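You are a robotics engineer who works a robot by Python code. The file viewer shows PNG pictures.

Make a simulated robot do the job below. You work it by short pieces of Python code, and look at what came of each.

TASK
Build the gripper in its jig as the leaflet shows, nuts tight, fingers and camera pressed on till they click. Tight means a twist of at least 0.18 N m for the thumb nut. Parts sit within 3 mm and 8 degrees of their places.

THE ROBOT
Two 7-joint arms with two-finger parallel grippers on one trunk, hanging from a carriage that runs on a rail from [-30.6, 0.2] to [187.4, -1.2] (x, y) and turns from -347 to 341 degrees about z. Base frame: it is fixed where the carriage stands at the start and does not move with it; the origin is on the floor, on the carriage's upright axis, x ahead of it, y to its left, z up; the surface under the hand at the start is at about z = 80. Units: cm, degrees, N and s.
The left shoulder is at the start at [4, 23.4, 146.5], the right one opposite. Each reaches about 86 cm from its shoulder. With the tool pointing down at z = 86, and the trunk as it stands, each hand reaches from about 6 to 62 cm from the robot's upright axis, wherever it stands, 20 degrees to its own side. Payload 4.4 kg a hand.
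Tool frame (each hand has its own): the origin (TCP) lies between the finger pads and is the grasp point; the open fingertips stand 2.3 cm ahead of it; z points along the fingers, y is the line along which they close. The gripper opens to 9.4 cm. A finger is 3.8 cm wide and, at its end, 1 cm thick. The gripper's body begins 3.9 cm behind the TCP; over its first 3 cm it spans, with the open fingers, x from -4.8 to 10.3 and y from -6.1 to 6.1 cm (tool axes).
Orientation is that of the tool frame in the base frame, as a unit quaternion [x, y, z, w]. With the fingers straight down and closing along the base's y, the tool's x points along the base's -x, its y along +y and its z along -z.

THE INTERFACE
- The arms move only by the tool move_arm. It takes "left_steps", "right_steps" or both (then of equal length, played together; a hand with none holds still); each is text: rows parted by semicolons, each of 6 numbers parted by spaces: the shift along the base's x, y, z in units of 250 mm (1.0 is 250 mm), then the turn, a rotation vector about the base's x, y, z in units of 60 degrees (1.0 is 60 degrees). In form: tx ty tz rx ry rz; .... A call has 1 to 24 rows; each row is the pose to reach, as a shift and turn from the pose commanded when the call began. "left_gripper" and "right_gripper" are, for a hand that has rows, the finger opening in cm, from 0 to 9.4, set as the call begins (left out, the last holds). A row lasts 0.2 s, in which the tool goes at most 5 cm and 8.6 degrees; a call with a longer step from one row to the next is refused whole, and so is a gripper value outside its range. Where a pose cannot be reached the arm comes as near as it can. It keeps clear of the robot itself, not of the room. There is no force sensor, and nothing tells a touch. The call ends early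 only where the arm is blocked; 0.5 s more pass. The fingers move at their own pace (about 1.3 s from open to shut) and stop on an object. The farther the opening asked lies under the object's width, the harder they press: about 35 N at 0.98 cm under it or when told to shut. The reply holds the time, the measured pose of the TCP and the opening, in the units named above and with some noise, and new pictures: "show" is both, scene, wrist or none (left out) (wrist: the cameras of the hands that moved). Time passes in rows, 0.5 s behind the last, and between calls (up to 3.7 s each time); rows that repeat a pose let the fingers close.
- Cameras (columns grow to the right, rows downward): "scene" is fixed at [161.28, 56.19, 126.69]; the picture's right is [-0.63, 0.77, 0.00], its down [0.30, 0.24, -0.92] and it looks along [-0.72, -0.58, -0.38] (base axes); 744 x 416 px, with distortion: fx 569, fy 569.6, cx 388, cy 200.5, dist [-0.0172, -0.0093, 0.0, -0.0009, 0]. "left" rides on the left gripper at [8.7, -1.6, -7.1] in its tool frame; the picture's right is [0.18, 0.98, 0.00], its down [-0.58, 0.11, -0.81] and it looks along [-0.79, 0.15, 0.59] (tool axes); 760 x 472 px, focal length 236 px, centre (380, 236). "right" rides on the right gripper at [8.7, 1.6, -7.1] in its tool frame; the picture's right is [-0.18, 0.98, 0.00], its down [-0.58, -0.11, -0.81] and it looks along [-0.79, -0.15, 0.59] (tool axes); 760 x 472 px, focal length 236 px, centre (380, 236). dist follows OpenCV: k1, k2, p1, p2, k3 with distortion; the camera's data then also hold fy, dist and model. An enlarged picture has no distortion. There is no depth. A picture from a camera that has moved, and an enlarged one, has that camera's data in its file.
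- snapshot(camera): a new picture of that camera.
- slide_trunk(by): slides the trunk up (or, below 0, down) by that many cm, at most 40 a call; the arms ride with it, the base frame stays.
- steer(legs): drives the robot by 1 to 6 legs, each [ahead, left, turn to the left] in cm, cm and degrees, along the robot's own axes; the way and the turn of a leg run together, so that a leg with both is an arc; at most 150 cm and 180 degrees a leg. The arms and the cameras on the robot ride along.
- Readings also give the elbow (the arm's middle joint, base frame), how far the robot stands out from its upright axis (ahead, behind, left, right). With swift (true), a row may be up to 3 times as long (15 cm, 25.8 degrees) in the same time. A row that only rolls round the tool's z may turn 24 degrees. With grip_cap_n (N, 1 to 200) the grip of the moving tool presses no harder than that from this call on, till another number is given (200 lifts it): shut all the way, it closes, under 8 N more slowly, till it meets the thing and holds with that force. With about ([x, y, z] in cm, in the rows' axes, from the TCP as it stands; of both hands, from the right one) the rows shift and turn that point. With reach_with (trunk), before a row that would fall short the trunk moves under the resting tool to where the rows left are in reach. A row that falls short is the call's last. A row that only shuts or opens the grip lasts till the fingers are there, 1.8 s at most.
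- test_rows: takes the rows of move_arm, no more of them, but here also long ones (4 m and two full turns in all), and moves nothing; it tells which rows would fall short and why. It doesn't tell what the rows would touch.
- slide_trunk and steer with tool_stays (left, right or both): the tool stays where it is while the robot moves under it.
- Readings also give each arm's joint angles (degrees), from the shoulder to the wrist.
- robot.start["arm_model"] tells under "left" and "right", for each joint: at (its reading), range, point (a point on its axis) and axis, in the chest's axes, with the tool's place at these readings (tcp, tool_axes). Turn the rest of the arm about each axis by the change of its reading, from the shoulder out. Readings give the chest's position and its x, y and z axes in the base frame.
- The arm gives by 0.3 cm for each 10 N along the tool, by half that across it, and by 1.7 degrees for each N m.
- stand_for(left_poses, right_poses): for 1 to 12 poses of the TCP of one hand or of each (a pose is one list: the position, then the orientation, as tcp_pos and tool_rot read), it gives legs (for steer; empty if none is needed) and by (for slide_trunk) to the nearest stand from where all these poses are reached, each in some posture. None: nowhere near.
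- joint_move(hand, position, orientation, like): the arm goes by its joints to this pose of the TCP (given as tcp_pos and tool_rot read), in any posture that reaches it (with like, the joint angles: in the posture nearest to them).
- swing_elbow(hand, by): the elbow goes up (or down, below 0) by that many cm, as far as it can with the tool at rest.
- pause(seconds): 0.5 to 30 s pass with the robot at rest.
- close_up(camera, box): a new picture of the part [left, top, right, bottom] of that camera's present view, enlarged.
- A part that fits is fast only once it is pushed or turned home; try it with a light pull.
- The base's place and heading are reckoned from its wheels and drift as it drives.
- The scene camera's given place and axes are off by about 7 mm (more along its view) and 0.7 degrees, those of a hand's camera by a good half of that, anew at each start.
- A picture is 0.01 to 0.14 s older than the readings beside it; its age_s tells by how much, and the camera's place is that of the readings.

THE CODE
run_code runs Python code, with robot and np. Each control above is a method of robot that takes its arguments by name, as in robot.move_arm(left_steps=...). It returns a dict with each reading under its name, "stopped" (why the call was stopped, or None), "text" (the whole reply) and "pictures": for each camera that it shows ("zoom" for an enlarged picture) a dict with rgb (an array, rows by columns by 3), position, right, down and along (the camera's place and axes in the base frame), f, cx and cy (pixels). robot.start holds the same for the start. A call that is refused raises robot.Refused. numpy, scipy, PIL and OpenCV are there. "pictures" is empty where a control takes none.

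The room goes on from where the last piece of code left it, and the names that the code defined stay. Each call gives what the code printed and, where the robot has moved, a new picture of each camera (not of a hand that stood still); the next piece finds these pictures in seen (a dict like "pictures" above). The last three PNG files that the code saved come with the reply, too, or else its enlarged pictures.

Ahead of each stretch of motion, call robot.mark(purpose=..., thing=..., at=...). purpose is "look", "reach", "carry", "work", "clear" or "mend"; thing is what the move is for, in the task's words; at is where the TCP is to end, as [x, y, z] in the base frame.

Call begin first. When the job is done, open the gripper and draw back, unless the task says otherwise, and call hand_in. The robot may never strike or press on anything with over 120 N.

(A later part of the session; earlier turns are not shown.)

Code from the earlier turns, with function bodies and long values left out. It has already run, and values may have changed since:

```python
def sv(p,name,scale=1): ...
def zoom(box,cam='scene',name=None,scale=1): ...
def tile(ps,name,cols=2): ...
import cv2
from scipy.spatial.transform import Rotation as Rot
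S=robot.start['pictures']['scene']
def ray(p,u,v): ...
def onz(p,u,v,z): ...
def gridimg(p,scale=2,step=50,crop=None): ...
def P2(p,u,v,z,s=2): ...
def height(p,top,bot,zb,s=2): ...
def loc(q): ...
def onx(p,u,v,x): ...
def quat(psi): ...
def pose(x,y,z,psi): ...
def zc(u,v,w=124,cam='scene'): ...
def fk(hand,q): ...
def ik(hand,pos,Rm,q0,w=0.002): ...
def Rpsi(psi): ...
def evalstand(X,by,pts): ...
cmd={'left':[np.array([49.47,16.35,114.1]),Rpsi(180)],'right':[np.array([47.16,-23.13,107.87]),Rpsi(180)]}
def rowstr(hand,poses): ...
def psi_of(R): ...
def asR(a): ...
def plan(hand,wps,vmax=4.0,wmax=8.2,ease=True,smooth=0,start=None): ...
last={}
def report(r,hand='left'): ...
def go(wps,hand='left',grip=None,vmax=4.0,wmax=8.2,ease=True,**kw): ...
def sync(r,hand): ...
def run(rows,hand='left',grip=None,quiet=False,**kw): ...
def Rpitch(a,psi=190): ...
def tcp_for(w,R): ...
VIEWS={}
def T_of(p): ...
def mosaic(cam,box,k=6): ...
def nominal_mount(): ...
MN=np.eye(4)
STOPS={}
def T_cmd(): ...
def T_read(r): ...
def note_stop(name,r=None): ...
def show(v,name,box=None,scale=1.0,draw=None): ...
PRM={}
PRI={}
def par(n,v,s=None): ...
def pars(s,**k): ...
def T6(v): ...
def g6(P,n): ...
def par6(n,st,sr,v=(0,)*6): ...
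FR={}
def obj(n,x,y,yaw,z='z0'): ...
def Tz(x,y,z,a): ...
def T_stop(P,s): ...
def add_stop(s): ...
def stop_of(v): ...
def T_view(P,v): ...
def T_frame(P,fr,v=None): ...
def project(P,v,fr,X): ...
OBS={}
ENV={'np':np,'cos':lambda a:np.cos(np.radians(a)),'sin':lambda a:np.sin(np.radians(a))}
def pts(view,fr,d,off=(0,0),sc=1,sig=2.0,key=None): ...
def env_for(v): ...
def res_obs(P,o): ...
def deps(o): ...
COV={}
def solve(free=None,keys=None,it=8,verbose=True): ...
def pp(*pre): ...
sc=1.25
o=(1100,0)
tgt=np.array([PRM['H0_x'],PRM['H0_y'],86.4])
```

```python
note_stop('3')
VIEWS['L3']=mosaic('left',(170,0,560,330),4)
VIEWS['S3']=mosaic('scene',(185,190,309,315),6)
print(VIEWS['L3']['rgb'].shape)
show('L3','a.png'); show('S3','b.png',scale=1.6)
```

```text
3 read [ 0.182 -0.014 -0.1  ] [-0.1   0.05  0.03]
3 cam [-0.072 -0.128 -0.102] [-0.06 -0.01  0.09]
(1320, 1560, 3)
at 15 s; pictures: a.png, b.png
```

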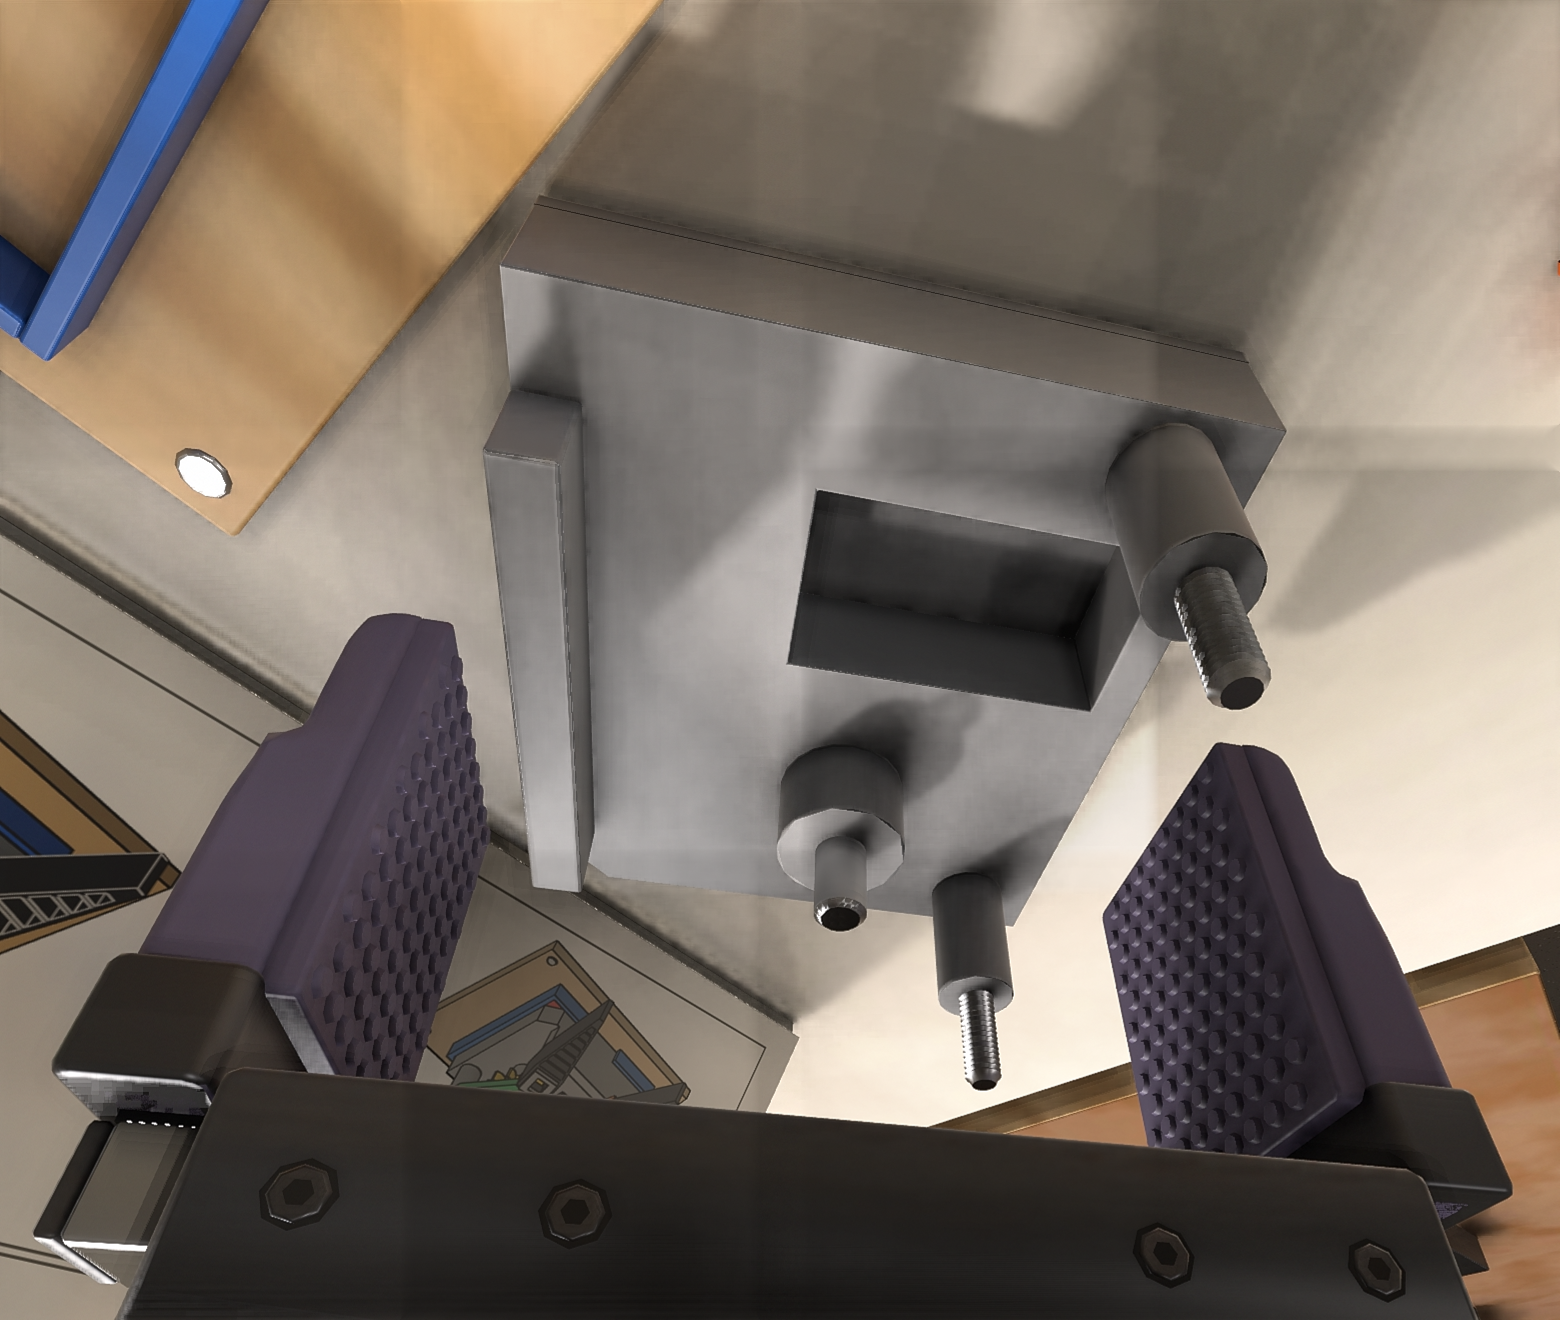

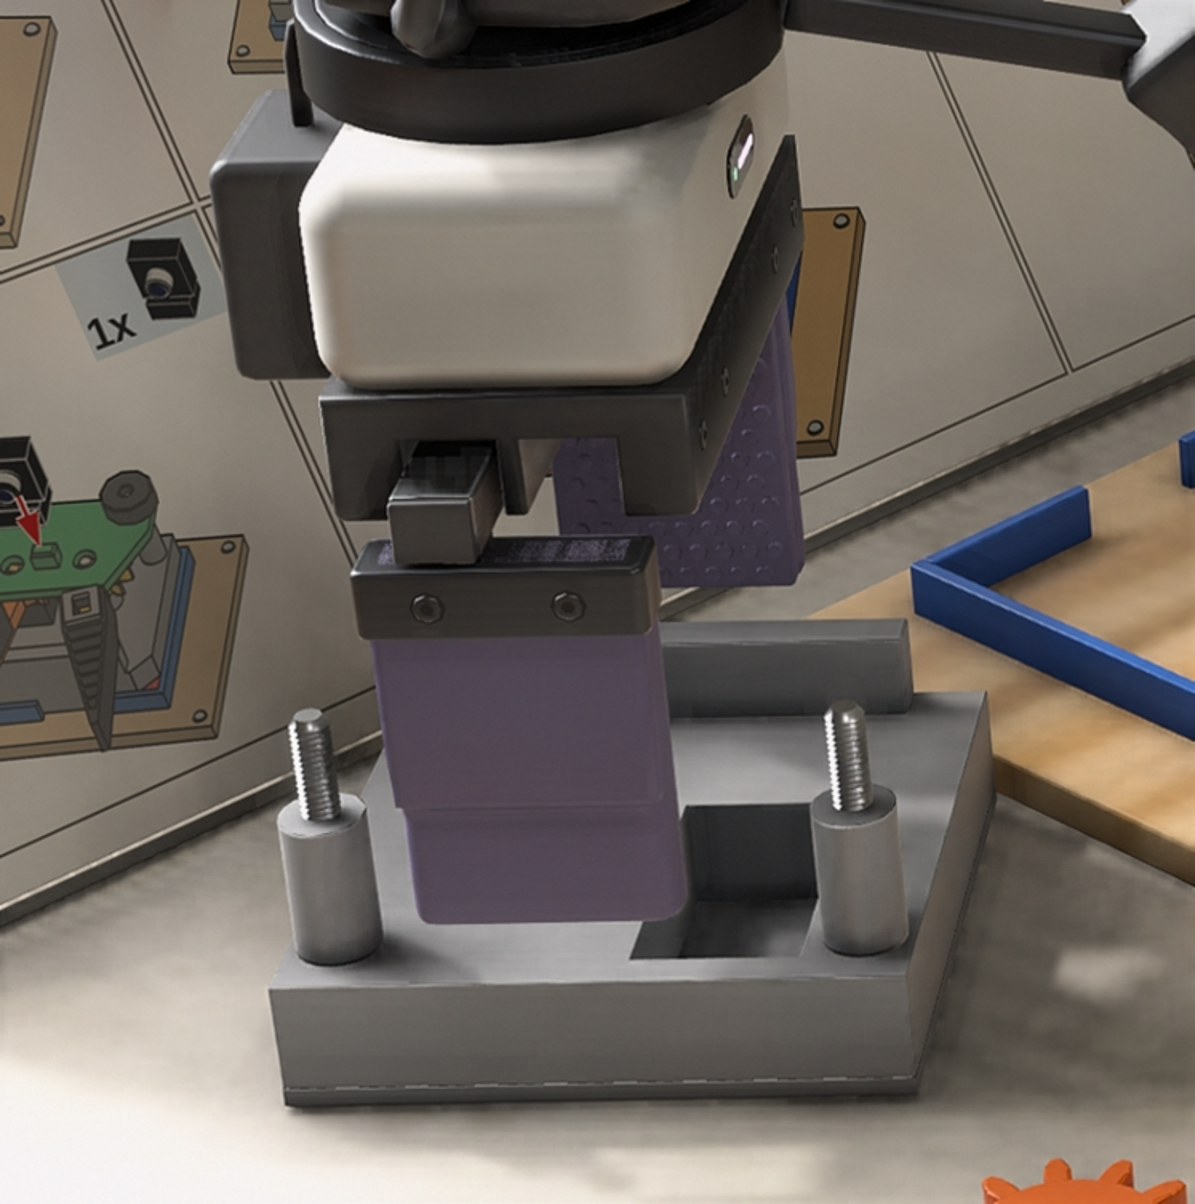

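```python
def add_stop(s,usecmd=True):
    st=STOPS[s]; Ts=[st['read']]+st['cams']+([st['cmd']] if usecmd else [])
    m=np.mean([np.r_[T[:3,3]-st['read'][:3,3],np.degrees(Rot.from_matrix(T[:3,:3]@st['read'][:3,:3].T).as_rotvec())] for T in Ts],0)
    par6('st'+s,0.07,0.08,m)
for s in '123': add_stop(s,s!='1')
par('hpz',.3,.5)
pts('L3','H0',{'hW,hD,hH':(500,266),'hW,hD,0':(539,196),'hW,-hD,hH':(1285,431),'hW,-hD,0':(1244,353),'-hW,-hD,hH':(1014,926),'hpx1,hpy1,hH':(817,490),'hpx0,hpy1,hH':(788,664),'hpx0,hpy0,hH':(1090,711),'hpx1,hpy0,hH':(1118,546),'hrx,hry1,hrz':(485,452),'hrx,hry0,hrz':(558,462),'-hrx,hry1,hrz':(533,888),'-hrx,hry0,hrz':(580,892),'hrx,hry1,hH':(512,390),'hrx,hry0,hH':(582,401),'-hW,hD-hch,hH':(607,877),'hsx,hsy,hsz':(1241,692),'-hsx,hsy,hsz':(983,1084),'hix,hiy,hiz':(840,916),'hpx0,hpy0,hpz':(1074,637)},sig=1.5)
pts('L3','J',{'jsx,-jsy,jsz':(203,473),'jbx,-jby,jB':(235,537),'jW,-jD,jH':(50,361),'jW,-jD,jB':(88,328),'jW-jt,-jD,jH':(19,340)})
pts('L3','tool',{'td,-te2,tg':(299,1193),'td,-te1,tg':(575,1213),'td,te1,tg':(1164,1254),'td,te2,tg':(1378,1269)})
pts('L3','tool',{'tw,-g,2.3':(456,623),'tw,g,2.3':(1216,742),'-tw,g,2.3':(1101,916)},sig=5,key='L3tips')
pts('S3','tool',{'-ta,g+tb,tc':(426,608),'ta,g+tb,tc':(568,606),'td,te2,tg':(704,434),'td,te1,tg':(726,381),'td,-te1,tg':(775,259),'td,-te2,tg':(795,211)},(0,0),1.6)
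for k,o in OBS.items():
    if o['sig']==2: o['sig']=1.3
solve(it=12); pp('scn','mnt','z0','st1','st2','st3','H0','J_','h','j','t')
def dec(T): return np.r_[T[:3,3],np.degrees(Rot.from_matrix(T[:3,:3]).as_rotvec())].round(3)
FL=np.diag([1,-1,-1,1.])
print('housing in hand (flipped axes)',dec(np.linalg.inv(T_stop(PRM,'3')@FL)@T_frame(PRM,'H0')))
for s in '123': print(s,'true-cmd',(T_stop(PRM,s)[:3,3]-STOPS[s]['cmd'][:3,3]).round(3),np.degrees(Rot.from_matrix(T_stop(PRM,s)[:3,:3]@STOPS[s]['cmd'][:3,:3].T).as_rotvec()).round(2))
```

```text
S1 H0 p rms 0.75 med 0.40 []
S1 J p rms 1.04 med 0.66 []
S1 O0 p rms 1.00 med 0.50 []
S1 V0 p rms 0.76 med 0.36 []
S1 Y0 p rms 0.64 med 0.37 []
S1 world p rms 0.25 med 0.21 []
S1 tool p rms 0.23 med 0.23 []
S1 tool p rms 2.18 med 2.20 []
S2 tool p rms 0.20 med 0.11 []
L1 O0 p rms 1.03 med 0.33 []
L1 V0 p rms 0.76 med 0.26 []
L1 H0 p rms 0.56 med 0.52 []
L1 world p rms 1.21 med 1.20 []
L1 tool p rms 0.65 med 0.48 []
L2 O0 p rms 0.95 med 0.52 []
L2 V0 p rms 0.87 med 0.50 []
L2 H0 p rms 0.75 med 0.52 []
L2 Y0 p rms 0.59 med 0.52 []
L2 J p rms 0.98 med 0.46 []
L2 world p rms 0.44 med 0.21 []
L3 H0 p rms 8.36 med 0.61 [('hpx1,hpy0,hH', [52.0, 9.0])]
L3 J p rms 1.48 med 0.88 []
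L3 tool p rms 0.21 med 0.21 []
L3 tool p rms 3.38 med 2.77 []
S3 tool p rms 0.34 med 0.34 []
scn_0=-0.930(0.148)  scn_1=-0.010(0.088)  scn_2=0.786(0.243)  scn_3=-0.523(0.049)  scn_4=-0.108(0.110)  scn_5=0.333(0.071)
mnt_0=0.194(0.020)  mnt_1=-0.199(0.038)  mnt_2=-0.380(0.047)  mnt_3=0.319(0.078)  mnt_4=-0.290(0.105)  mnt_5=-0.210(0.067)
z0=80.062(0.078)
st1_0=-0.039(0.048)  st1_1=-0.084(0.055)  st1_2=0.050(0.048)  st1_3=0.083(0.056)  st1_4=-0.024(0.068)  st1_5=-0.046(0.058)
st2_0=-0.061(0.043)  st2_1=0.158(0.043)  st2_2=-0.079(0.042)  st2_3=-0.167(0.059)  st2_4=-0.057(0.057)  st2_5=0.100(0.055)
st3_0=-0.141(0.048)  st3_1=0.015(0.055)  st3_2=-0.006(0.050)  st3_3=0.036(0.065)  st3_4=-0.052(0.065)  st3_5=-0.041(0.061)
H0_x=116.419(0.055)  H0_y=-8.609(0.060)  H0_a=130.644(0.131)
J_x=102.240(0.068)  J_y=-8.094(0.070)  J_a=-0.438(0.129)
hW=4.777(0.017)  hD=4.387(0.016)  hH=2.116(0.017)  hpx0=0.508(0.014)  hpx1=3.091(0.019)  hpy0=-3.778(0.018)  hpy1=0.819(0.014)  hsx=4.000(0.017)  hsy=-3.189(0.016)  hsz=6.111(0.026)  hix=-1.778(0.031)  hiy=-0.382(0.020)  hiz=4.780(0.035)  hrx=3.580(0.014)  hry0=3.624(0.017)  hry1=4.365(0.019)  hrz=3.493(0.023)  hch=0.979(0.029)  hpz=0.290(0.045)
jW=5.125(0.019)  jD=4.718(0.019)  jB=0.706(0.027)  jH=1.708(0.026)  jsx=6.782(0.025)  jsy=5.472(0.023)  jsz=0.779(0.027)  jbx=7.457(0.027)  jby=6.148(0.025)  jt=0.281(0.013)
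ta=1.000(0.012)  tb=1.555(0.045)  tc=-3.251(0.047)  td=2.644(0.027)  te1=2.160(0.011)  te2=3.940(0.017)  tg=-4.799(0.045)  tw=1.885(0.042)
housing in hand (flipped axes) [ 0.183 -0.052 -6.232 -0.041 -0.055 -0.133]
1 true-cmd [-0.019 -0.024  0.11 ] [-0.03 -0.02  0.17]
2 true-cmd [-0.031 -0.202  0.001] [0.18 0.16 0.17]
3 true-cmd [ 0.041  0.001 -0.106] [-0.07 -0.   -0.01]
at 15 s; pictures: none, as the robot has not moved
```

```python
def drop(key,name):
    o=OBS[key]; i=o['names'].index(name); o['names'].pop(i); o['uv']=np.delete(o['uv'],i,0); o['code']=compile('['+','.join('('+k+')' for k in o['names'])+']','o','eval')
drop(('L3','H0','p'),'hpx1,hpy0,hH')
def here(): return (cmd['left'][0].copy(),cmd['left'][1].copy())
def grip(w,**kw): return run([here()],grip=w,**kw)
def mark(purpose,thing,at): robot.mark(purpose=purpose,thing=thing,at=[round(float(v),2) for v in at])
tgt=np.array([116.42,-8.70,83.68])
mark('reach','gripper housing',tgt)
r=go([(tgt,130.7)],vmax=1.2)
r=grip(0,grip_cap_n=20)
```

```text
t 16.4 left tcp [116.48  -8.79  83.62] psi 130.8 err [ 0.06 -0.09 -0.06] rot [-0.21  0.1   0.12] gap 9.39 q [44.6, -2.5, -78.5, 60.7, 44.1, -78.4, 13.9] chest z 134.6 
t 17.6 left tcp [116.5   -8.75  83.62] psi 130.7 err [ 0.08 -0.05 -0.06] rot [-0.1   0.05  0.01] gap 8.77 q [44.6, -2.4, -78.5, 60.7, 44.1, -78.4, 13.9] chest z 134.6
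at 18 s; pictures: scene, left
```

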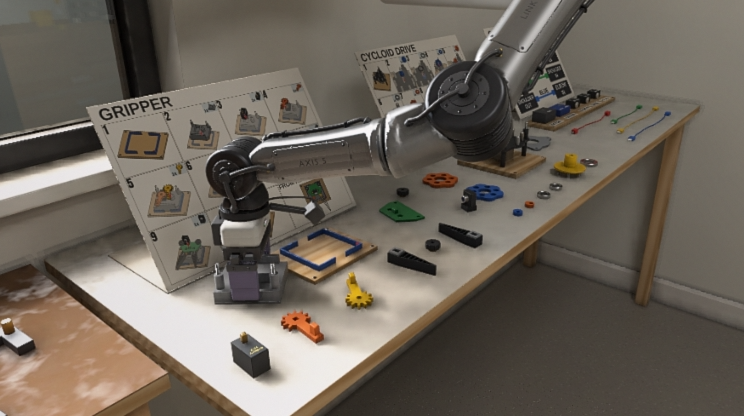

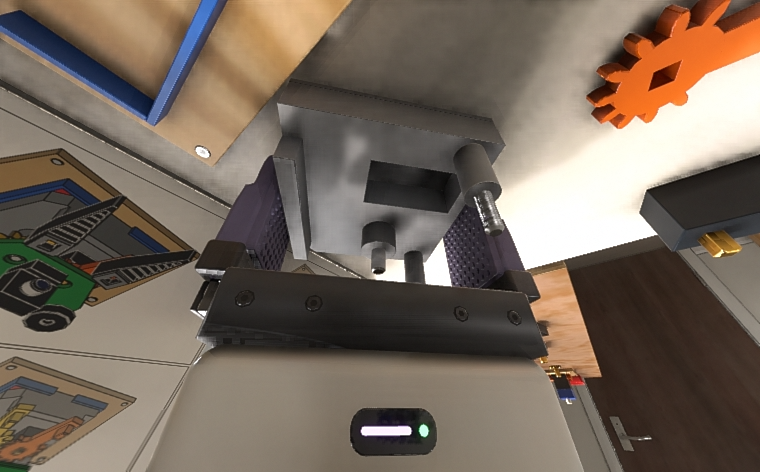

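```python
note_stop('4')
VIEWS['L4']=mosaic('left',(0,0,760,290),3)
p0=cmd['left'][0].copy()
tgt=np.array([PRM['J_x']-0.15,PRM['J_y'],86.0])
rows=plan('left',[(p0+[0,0,2.8],128),(p0+[-3,0.2,4.2],105),(tgt+[2,0,1.6],20),(tgt,PRM['J_a'])],vmax=2.2)
print(len(rows),robot.test_rows(left_steps=rowstr('left',rows))['text'])
mark('carry','gripper housing',tgt)
r=run(rows)
```

```text
4 read [ 0.08 -0.05 -0.06] [-0.1   0.05  0.01]
4 cam [-0.131 -0.031 -0.134] [-0.07  0.    0.12]
18 every row is in reach
t 21.7 left tcp [102.08  -7.97  85.9 ] psi -0.5 err [-0.01  0.12 -0.1 ] rot [-0.   -0.23 -0.02] gap 0.74 q [56.4, 4.0, -108.5, 92.1, 54.0, -73.7, -81.3] chest z 134.77
at 22 s; pictures: scene, left, 132_zoom.png, 133_zoom.png, 134_zoom.png
```

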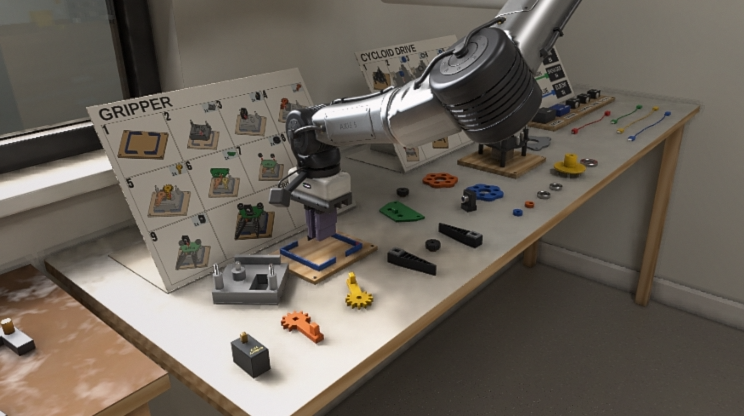

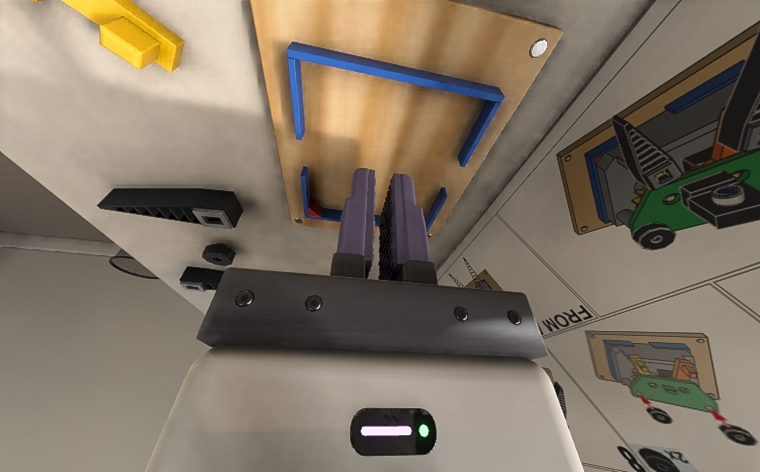

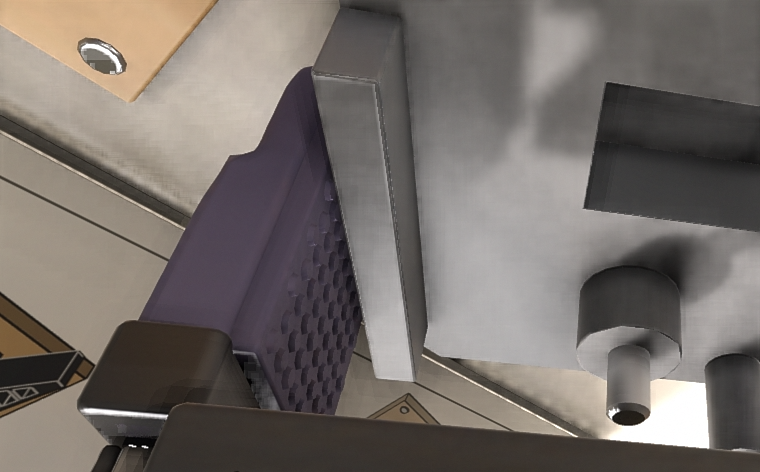

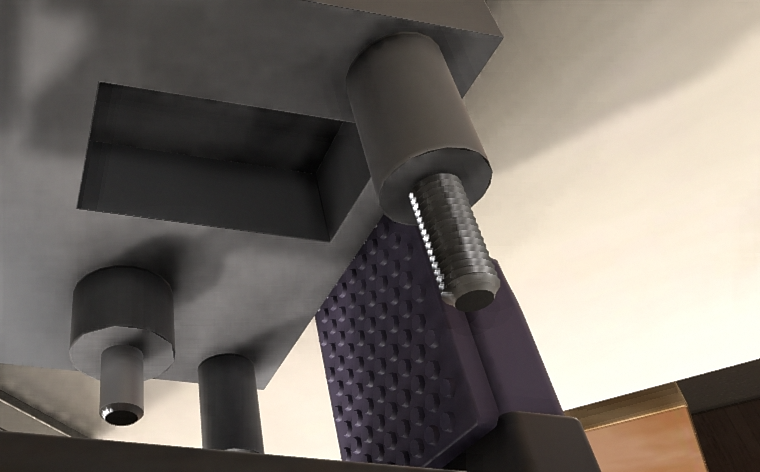

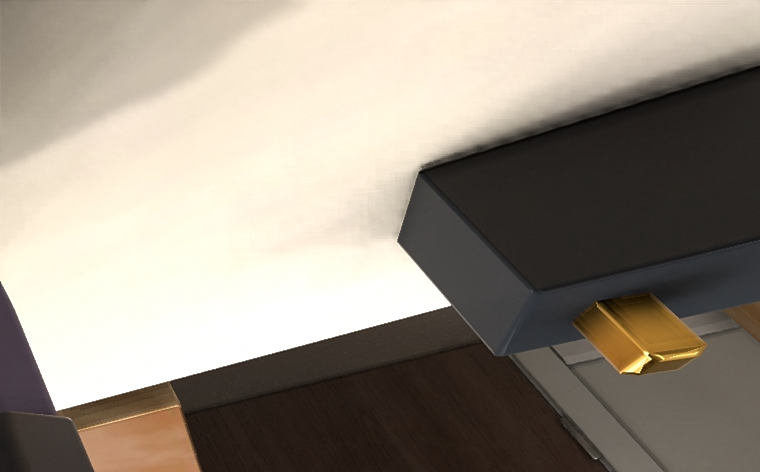

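```python
note_stop('5')
VIEWS['L5']=mosaic('left',(190,0,570,330),4)
VIEWS['S5']=mosaic('scene',(262,170,386,290),6)
show('L5','a.png'); show('S5','b.png',scale=1.8); show('L4','c.png',scale=0.68)
```

```text
5 read [-0.01   0.124 -0.1  ] [-0.   -0.23 -0.02]
5 cam [-0.23   0.084  0.003] [-0.04  0.01  0.14]
at 22 s; pictures: a.png, b.png, c.png
```

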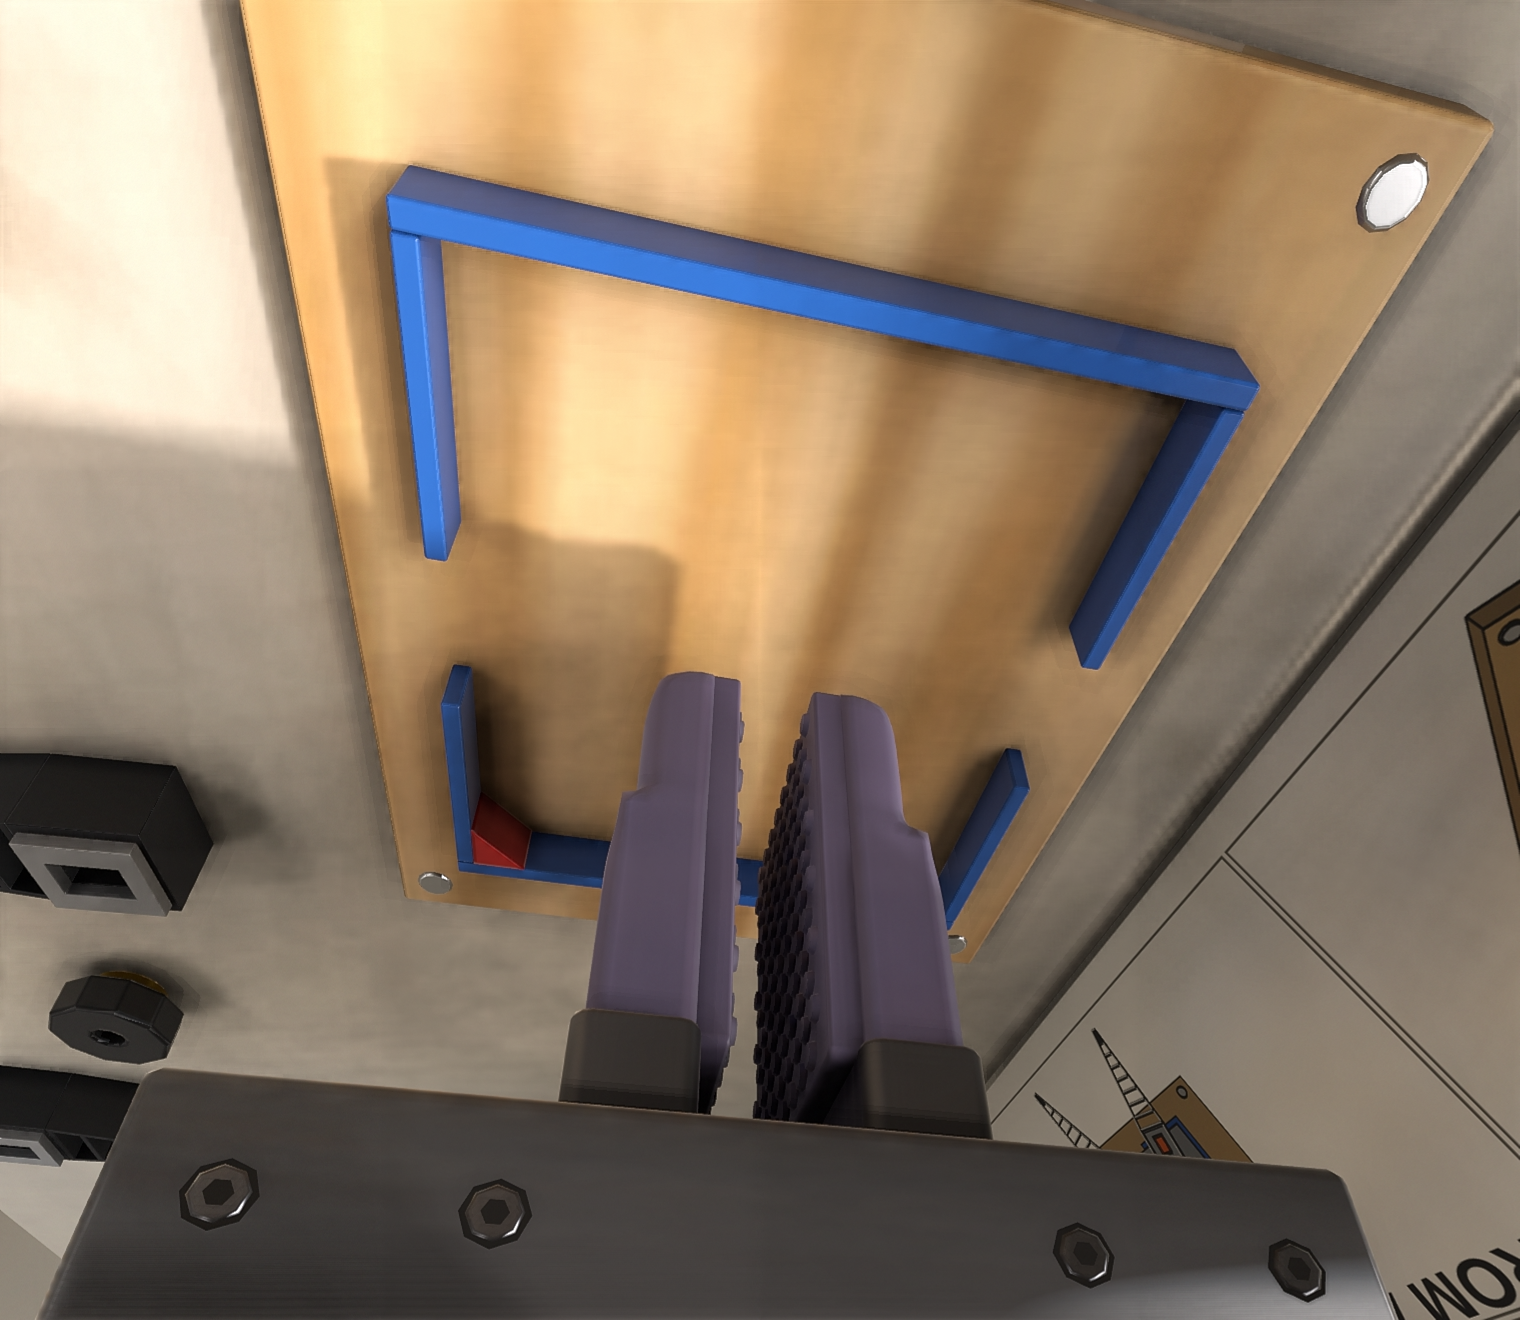

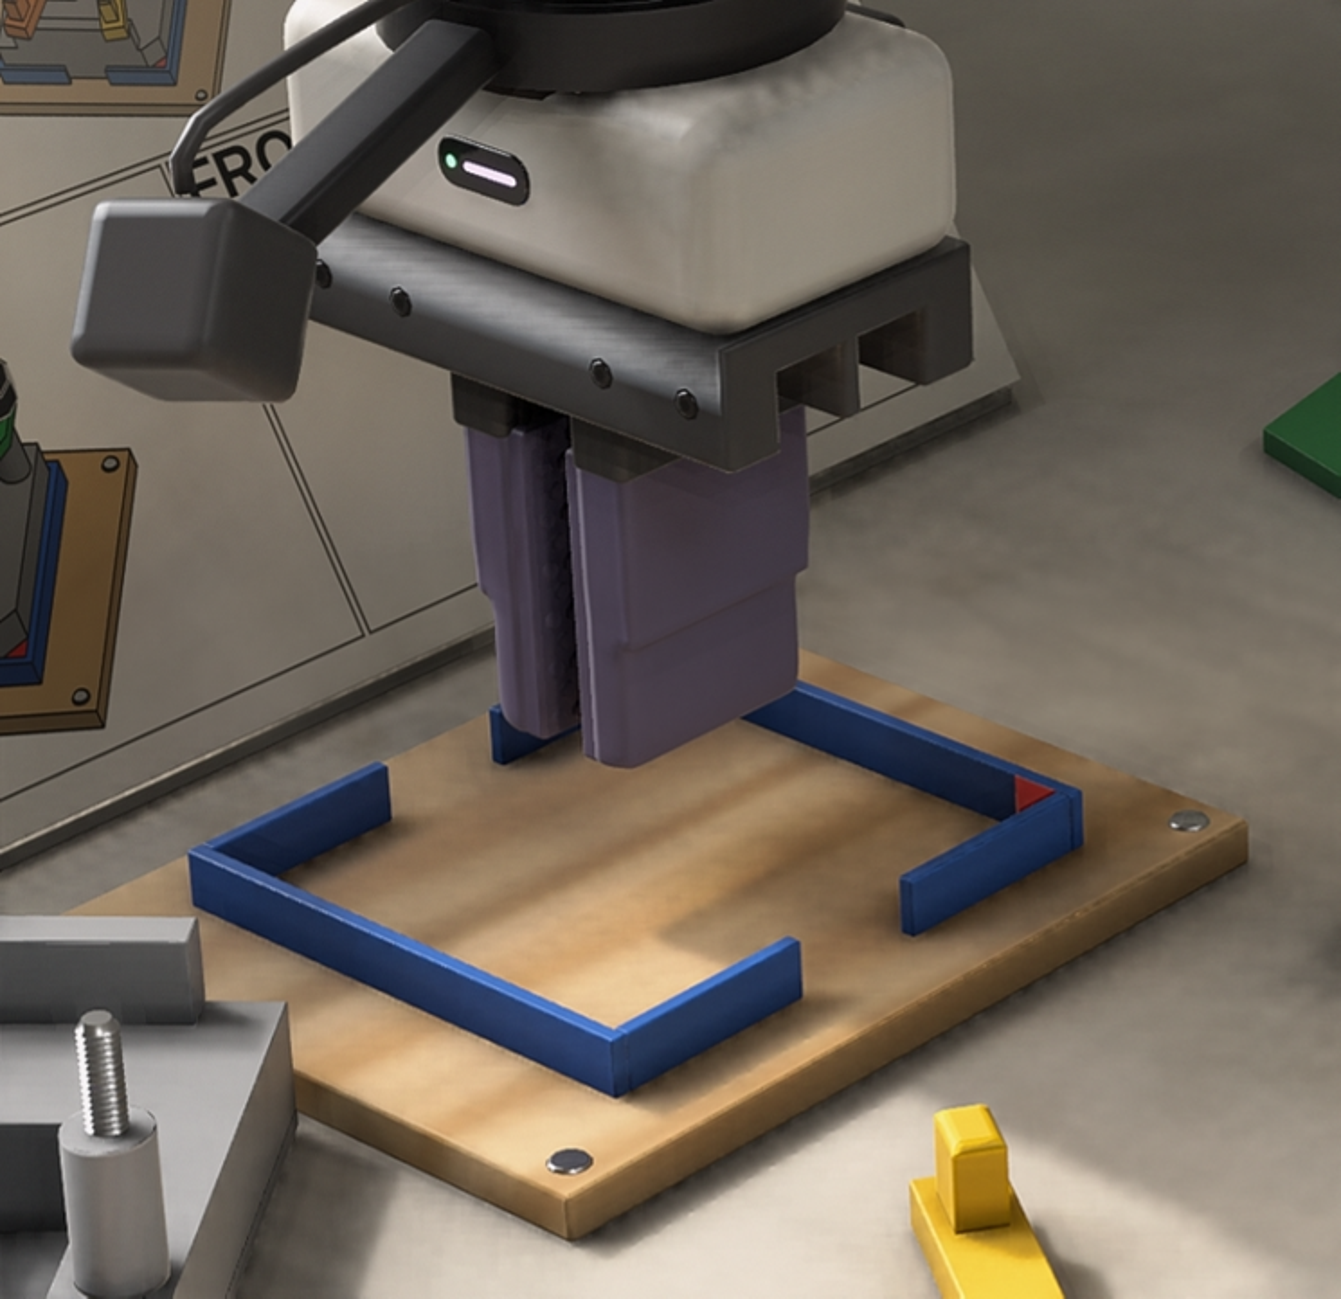

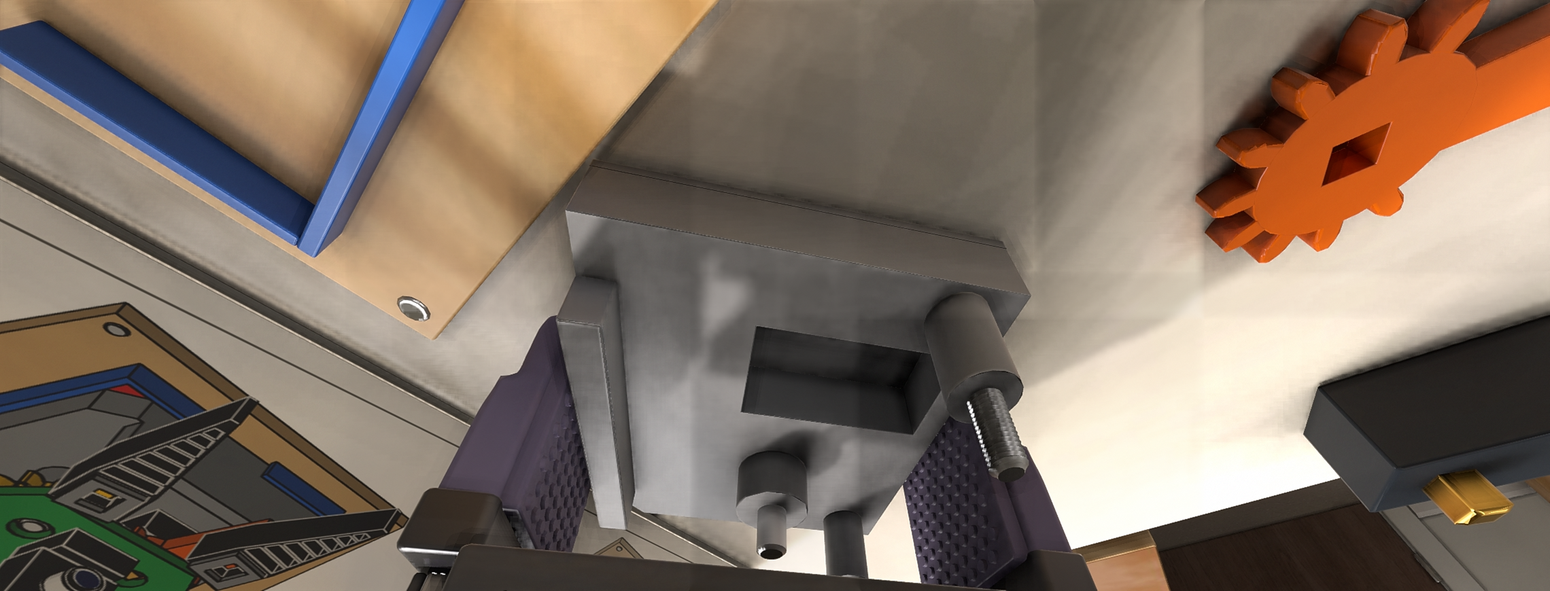

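```python
add_stop('4');add_stop('5')
pts('L5','J',{'jW,jD,jH':(387,197),'jW,jD,jB':(410,164),'jW,-jD,jH':(1260,385),'jW,-jD,jB':(1235,348),'jW-jt,jD,jH':(391,231),'jW-jt,-jD,jH':(1245,411),'jW-jt,jD-jt,jH':(421,237),'jsx,-jsy,jsz':(1393,193),'-jsx,jsy,jsz':(435,883),'jbx,-jby,jB':(1494,127),'-jbx,jby,jB':(407,899),'-jbx,-jby,jB':(970,963),'-jW,jD,jH':(460,871)},sig=1.5)
pts('L5','world',{'f2x,f2y,f2z':(1222,857),'f3x,f3y,f3z':(1228,851)},sig=1.3)
pts('L5','tool',{'td,-te2,tg':(219,1193),'td,-te1,tg':(495,1213),'td,te1,tg':(1084,1254),'td,te2,tg':(1298,1269)},sig=1.3)
pts('L5','tool',{'tw,-g,2.3':(741,679),'tw,g,2.3':(814,691)},sig=5,key='L5tips')
pts('S5','tool',{'td,te2,tg':(322,274),'td,te1,tg':(400,301),'td,-te1,tg':(600,373),'td,-te2,tg':(686,403)},(0,0),1.8,sig=1.3)
pts('S5','J',{'jsx,jsy,jsz':(569,1159),'-jsx,jsy,jsz':(1189,820),'jW,-jD,jH':(188,851),'-jW,jD,jH':(1082,790)},(0,0),1.8,sig=1.3)
obj('H1',116.5,-8.5,130)
pts('L4','H0',{'hW,hD,hH':(567,210),'hW,-hD,hH':(1030,295),'hpx1,hpy1,hH':(757,327),'hpx0,hpy1,hH':(741,412),'hpx0,hpy0,hH':(911,433),'hix,hiy,hiz':(771,552),'hsx,hsy,hsz':(1012,474)},(0,0),.68,sig=2)
pts('L4','J',{'jsx,-jsy,jsz':(413,309),'jbx,-jby,jB':(435,340),'jW,-jD,jH':(314,257)},(0,0),.68,sig=2)
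pts('L4','O0',{'-oh,-oh,gH':(1334,148),'-oh,oh,gH':(1391,122),'oh,oh,gH':(1378,161),'oh,-oh,gH':(1322,186)},(0,0),.68,sig=2)
solve(it=12,verbose=False); pp('scn','mnt','z0','J_','H0','h','j','t')
for k,o in OBS.items():
    if o['view'][1] in '45': print(k,res_obs(PRM,o).round(1))
for s in '12345': print(s,'true',T_stop(PRM,s)[:3,3].round(3),'true-cmd',(T_stop(PRM,s)[:3,3]-STOPS[s]['cmd'][:3,3]).round(3),np.degrees(Rot.from_matrix(T_stop(PRM,s)[:3,:3]@STOPS[s]['cmd'][:3,:3].T).as_rotvec()).round(2))
VIEWS['S5b']=mosaic('scene',(188,245,312,314),6); VIEWS['S5b']['stop']='5'
show('S5b','a.png',scale=2)
print(last['r']['text'])
```

```text
scn_0=-0.899(0.126)  scn_1=-0.049(0.082)  scn_2=0.814(0.200)  scn_3=-0.563(0.045)  scn_4=-0.167(0.085)  scn_5=0.332(0.058)
mnt_0=0.203(0.016)  mnt_1=-0.210(0.035)  mnt_2=-0.367(0.038)  mnt_3=0.256(0.063)  mnt_4=-0.345(0.086)  mnt_5=-0.240(0.052)
z0=80.047(0.061)
J_x=102.285(0.044)  J_y=-8.145(0.044)  J_a=-0.403(0.100)
H0_x=116.460(0.038)  H0_y=-8.661(0.039)  H0_a=130.688(0.109)
hW=4.776(0.014)  hD=4.386(0.013)  hH=2.102(0.016)  hpx0=0.505(0.013)  hpx1=3.076(0.017)  hpy0=-3.778(0.016)  hpy1=0.824(0.013)  hsx=4.001(0.015)  hsy=-3.186(0.014)  hsz=6.097(0.022)  hix=-1.781(0.030)  hiy=-0.376(0.018)  hiz=4.762(0.031)  hrx=3.579(0.012)  hry0=3.622(0.016)  hry1=4.363(0.017)  hrz=3.481(0.021)  hch=0.977(0.028)  hpz=0.276(0.045)
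jW=5.132(0.014)  jD=4.724(0.014)  jB=0.703(0.024)  jH=1.696(0.023)  jsx=6.793(0.019)  jsy=5.483(0.017)  jsz=0.763(0.023)  jbx=7.459(0.020)  jby=6.144(0.019)  jt=0.288(0.007)
ta=0.999(0.012)  tb=1.542(0.040)  tc=-3.247(0.044)  td=2.652(0.023)  te1=2.155(0.008)  te2=3.931(0.013)  tg=-4.795(0.041)  tw=1.884(0.037)
('L5', 'J', 'p') [ 0.2 -0.9  0.1  0.7 -0.2 -0.  -1.1 -0.7 -0.1 -0.2 -0.2  0.4 -0.5  0.  -0.8  0.7  1.5  0.7  0.6 -0.3  0.2 -1.  -0.6 -0.2  0.3 -0.7]
('L5', 'world', 'p') [0.1 0.2 0.2 0.9]
('L5', 'tool', 'p') [-0.1 -0.   0.1 -0.4  0.1  0.4  0.1  0.6]
L5tips [ 6.8  1.7 -7.1 -1.1]
('S5', 'tool', 'p') [-0.1 -0.2  0.5  0.5  0.5  0.3  0.4  0.6]
('S5', 'J', 'p') [ 0.4  0.7  0.2 -0.   0.1  0.6  0.5  0.8]
('L4', 'H0', 'p') [ 3.2  0.   5.4  2.3  2.8 -1.   3.1 -0.6  6.1  3.3  2.1  0.6  1.   0.5]
('L4', 'J', 'p') [-3.6 -0.1 -7.2  0.  -4.3  0.3]
('L4', 'O0', 'p') [-2.2 -2.9 -0.9 -2.  -3.6  2.  -0.9 -1.6]
1 true [119.092  16.034 102.289] true-cmd [-0.008 -0.036  0.109] [-0.01 -0.01  0.16]
2 true [113.502   3.78   96.991] true-cmd [ 0.002 -0.22  -0.009] [0.24 0.16 0.21]
3 true [116.535  -8.819  86.266] true-cmd [ 0.078 -0.043 -0.134] [-0.03 -0.01  0.05]
4 true [116.37   -8.643  83.624] true-cmd [-0.05   0.057 -0.056] [-0.24  0.11 -0.02]
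5 true [101.963  -8.034  85.998] true-cmd [-0.128  0.06  -0.002] [-0.02 -0.06  0.04]
time: 21.7
left_tcp_pos: [102.08, -7.97, 85.9]
left_tool_rot: [1.0, -0.004, 0.002, 0.0]
left_finger_gap: 0.74
left_joint angles: [56.4, 4.0, -108.5, 92.1, 54.0, -73.7, -81.3]
left_elbow: [104.43, 22.8, 113.21]
right_tcp_pos: [144.45, -15.28, 137.82]
right_tool_rot: [-0.084, 0.93, -0.031, 0.356]
right_finger_gap: 9.41
right_joint angles: [79.0, 8.4, -32.0, 64.7, 24.8, -94.0, 14.1]
right_elbow: [110.7, -27.63, 129.9]
left joints allow a turn about the tool's z of: [110.0, -280.0]
trunk travel left (down, up): [-56.3, 20.7]
robot x, y, heading: [69.88, -0.62, -0.2]
stands out: [78.5, 9.4, 30.3, 35.0]
chest position: [69.46, -0.41, 134.77]
chest axes: [[1.0, 0.0015, 0.0], [-0.0015, 1.0, -0.0001], [0.0, 0.0001, 1.0]]
at 22 s; pictures: a.png
```

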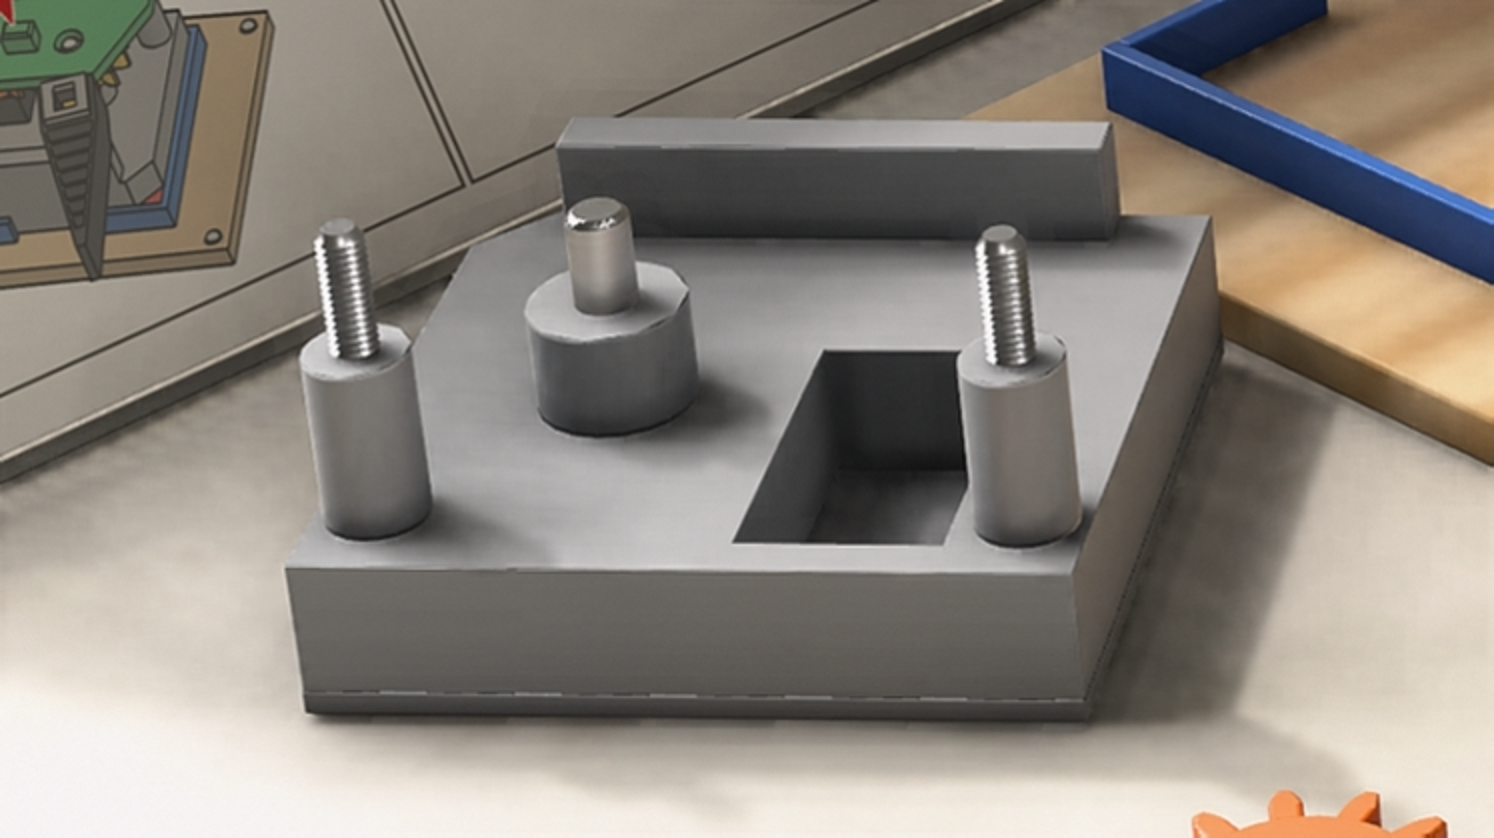

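```python
OBS.pop(('L4','H0','p'))
pts('S5b','H1',{'-hW,-hD,hH':(286,567),'hW,-hD,hH':(1072,574),'hW,hD,hH':(1211,216),'-hW,-hD,0':(305,713),'hW,-hD,0':(1087,721),'hpx0,hpy0,hH':(732,543),'hpx0,hpy1,hH':(823,351),'hpx1,hpy0,hH':(943,545),'-hsx,hsy,hsz':(337,226),'hsx,hsy,hsz':(1000,232),'hix,hiy,hiz':(598,207),'-hW,hD-hch,hH':(470,244)},(0,0),2,sig=1.3)
solve(it=10,verbose=False); pp('H0','H1','mnt','z0'); print(res_obs(PRM,OBS[('S5b','H1','p')]).round(1))
r=robot.pause(seconds=0.5); report(r)
```

```text
H0_x=116.489(0.038)  H0_y=-8.627(0.039)  H0_a=130.705(0.110)
H1_x=116.511(0.041)  H1_y=-8.631(0.045)  H1_a=127.621(0.177)
mnt_0=0.188(0.016)  mnt_1=-0.202(0.035)  mnt_2=-0.367(0.038)  mnt_3=0.281(0.064)  mnt_4=-0.261(0.087)  mnt_5=-0.246(0.052)
z0=80.052(0.060)
[-0.7 -0.7 -0.2 -0.5 -0.6 -0.6  0.9  0.4 -0.5  0.4 -0.1 -0.1  0.2 -0.7 -0.1 -0.1  0.2  0.3  0.1  0.1  0.1  1.2  0.7  0.7]
t 22.3 left tcp [102.07  -7.95  85.91] psi -0.3 err [-0.02  0.14 -0.09] rot [-0.   -0.23  0.09] gap 0.0 q [56.4, 4.0, -108.6, 92.2, 54.0, -73.7, -81.3] chest z 134.77
at 22 s; pictures: scene, left
```

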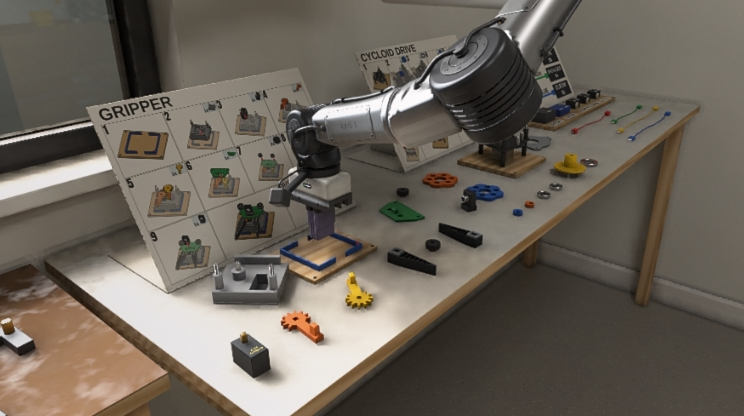

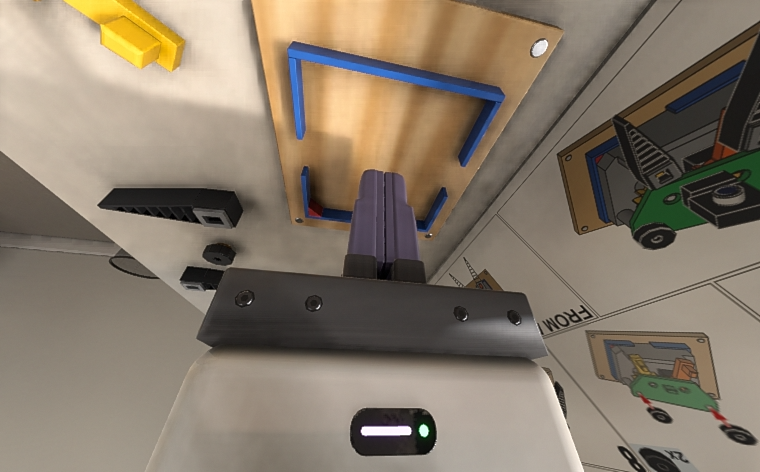

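```python
def W(fr,x,y,z,v=None): return (T_frame(PRM,fr,v)@[x,y,z,1])[:3]
psi=PRM['H1_a']+90
gp=W('H1',PRM['hix'],PRM['hiy']+0.3,PRM['hH']+0.14+2.3); print(gp,psi)
p0=cmd['left'][0].copy()
rows=plan('left',[(p0+[1,0,3.6],25),(p0+[7,0,5.2],110),(gp+[-0.5,0,5.6],psi-12),(gp+[0,0,4.4],psi),(gp+[0,0,2.9],psi)],vmax=2.5,wmax=16)
print(len(rows),robot.test_rows(left_steps=rowstr('left',rows))['text'])
mark('mend','gripper housing, new grip on its post',gp)
r=run(rows,grip=3.1,grip_cap_n=200,swift=True)
note_stop('6')
VIEWS['L6']=mosaic('left',(190,20,570,300),4)
show('L6','a.png')
```

```text
[117.65   -9.979  84.602] 217.62107518135434
16 left hand would fall short: row 13, 14, 15, 16 (row 13: joint 7 at its end (1 is at the shoulder); short by 0.4 cm and 93.0 degrees; another posture of the arm reaches the last pose; with reach_with the robot looks for a place from which the rows are in reach)
t 25.9 left tcp [117.6  -10.06  87.38] psi -142.2 err [-0.05 -0.08 -0.12] rot [-0.22 -0.07  0.19] gap 3.1 q [37.0, -7.8, -57.6, 62.4, 26.8, -89.8, 91.4] chest z 134.75 
6 read [-0.05  -0.081 -0.122] [-0.22 -0.07  0.19]
6 cam [-0.027  0.016 -0.259] [-0.18 -0.13  0.37]
at 26 s; pictures: scene, left, a.png
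```

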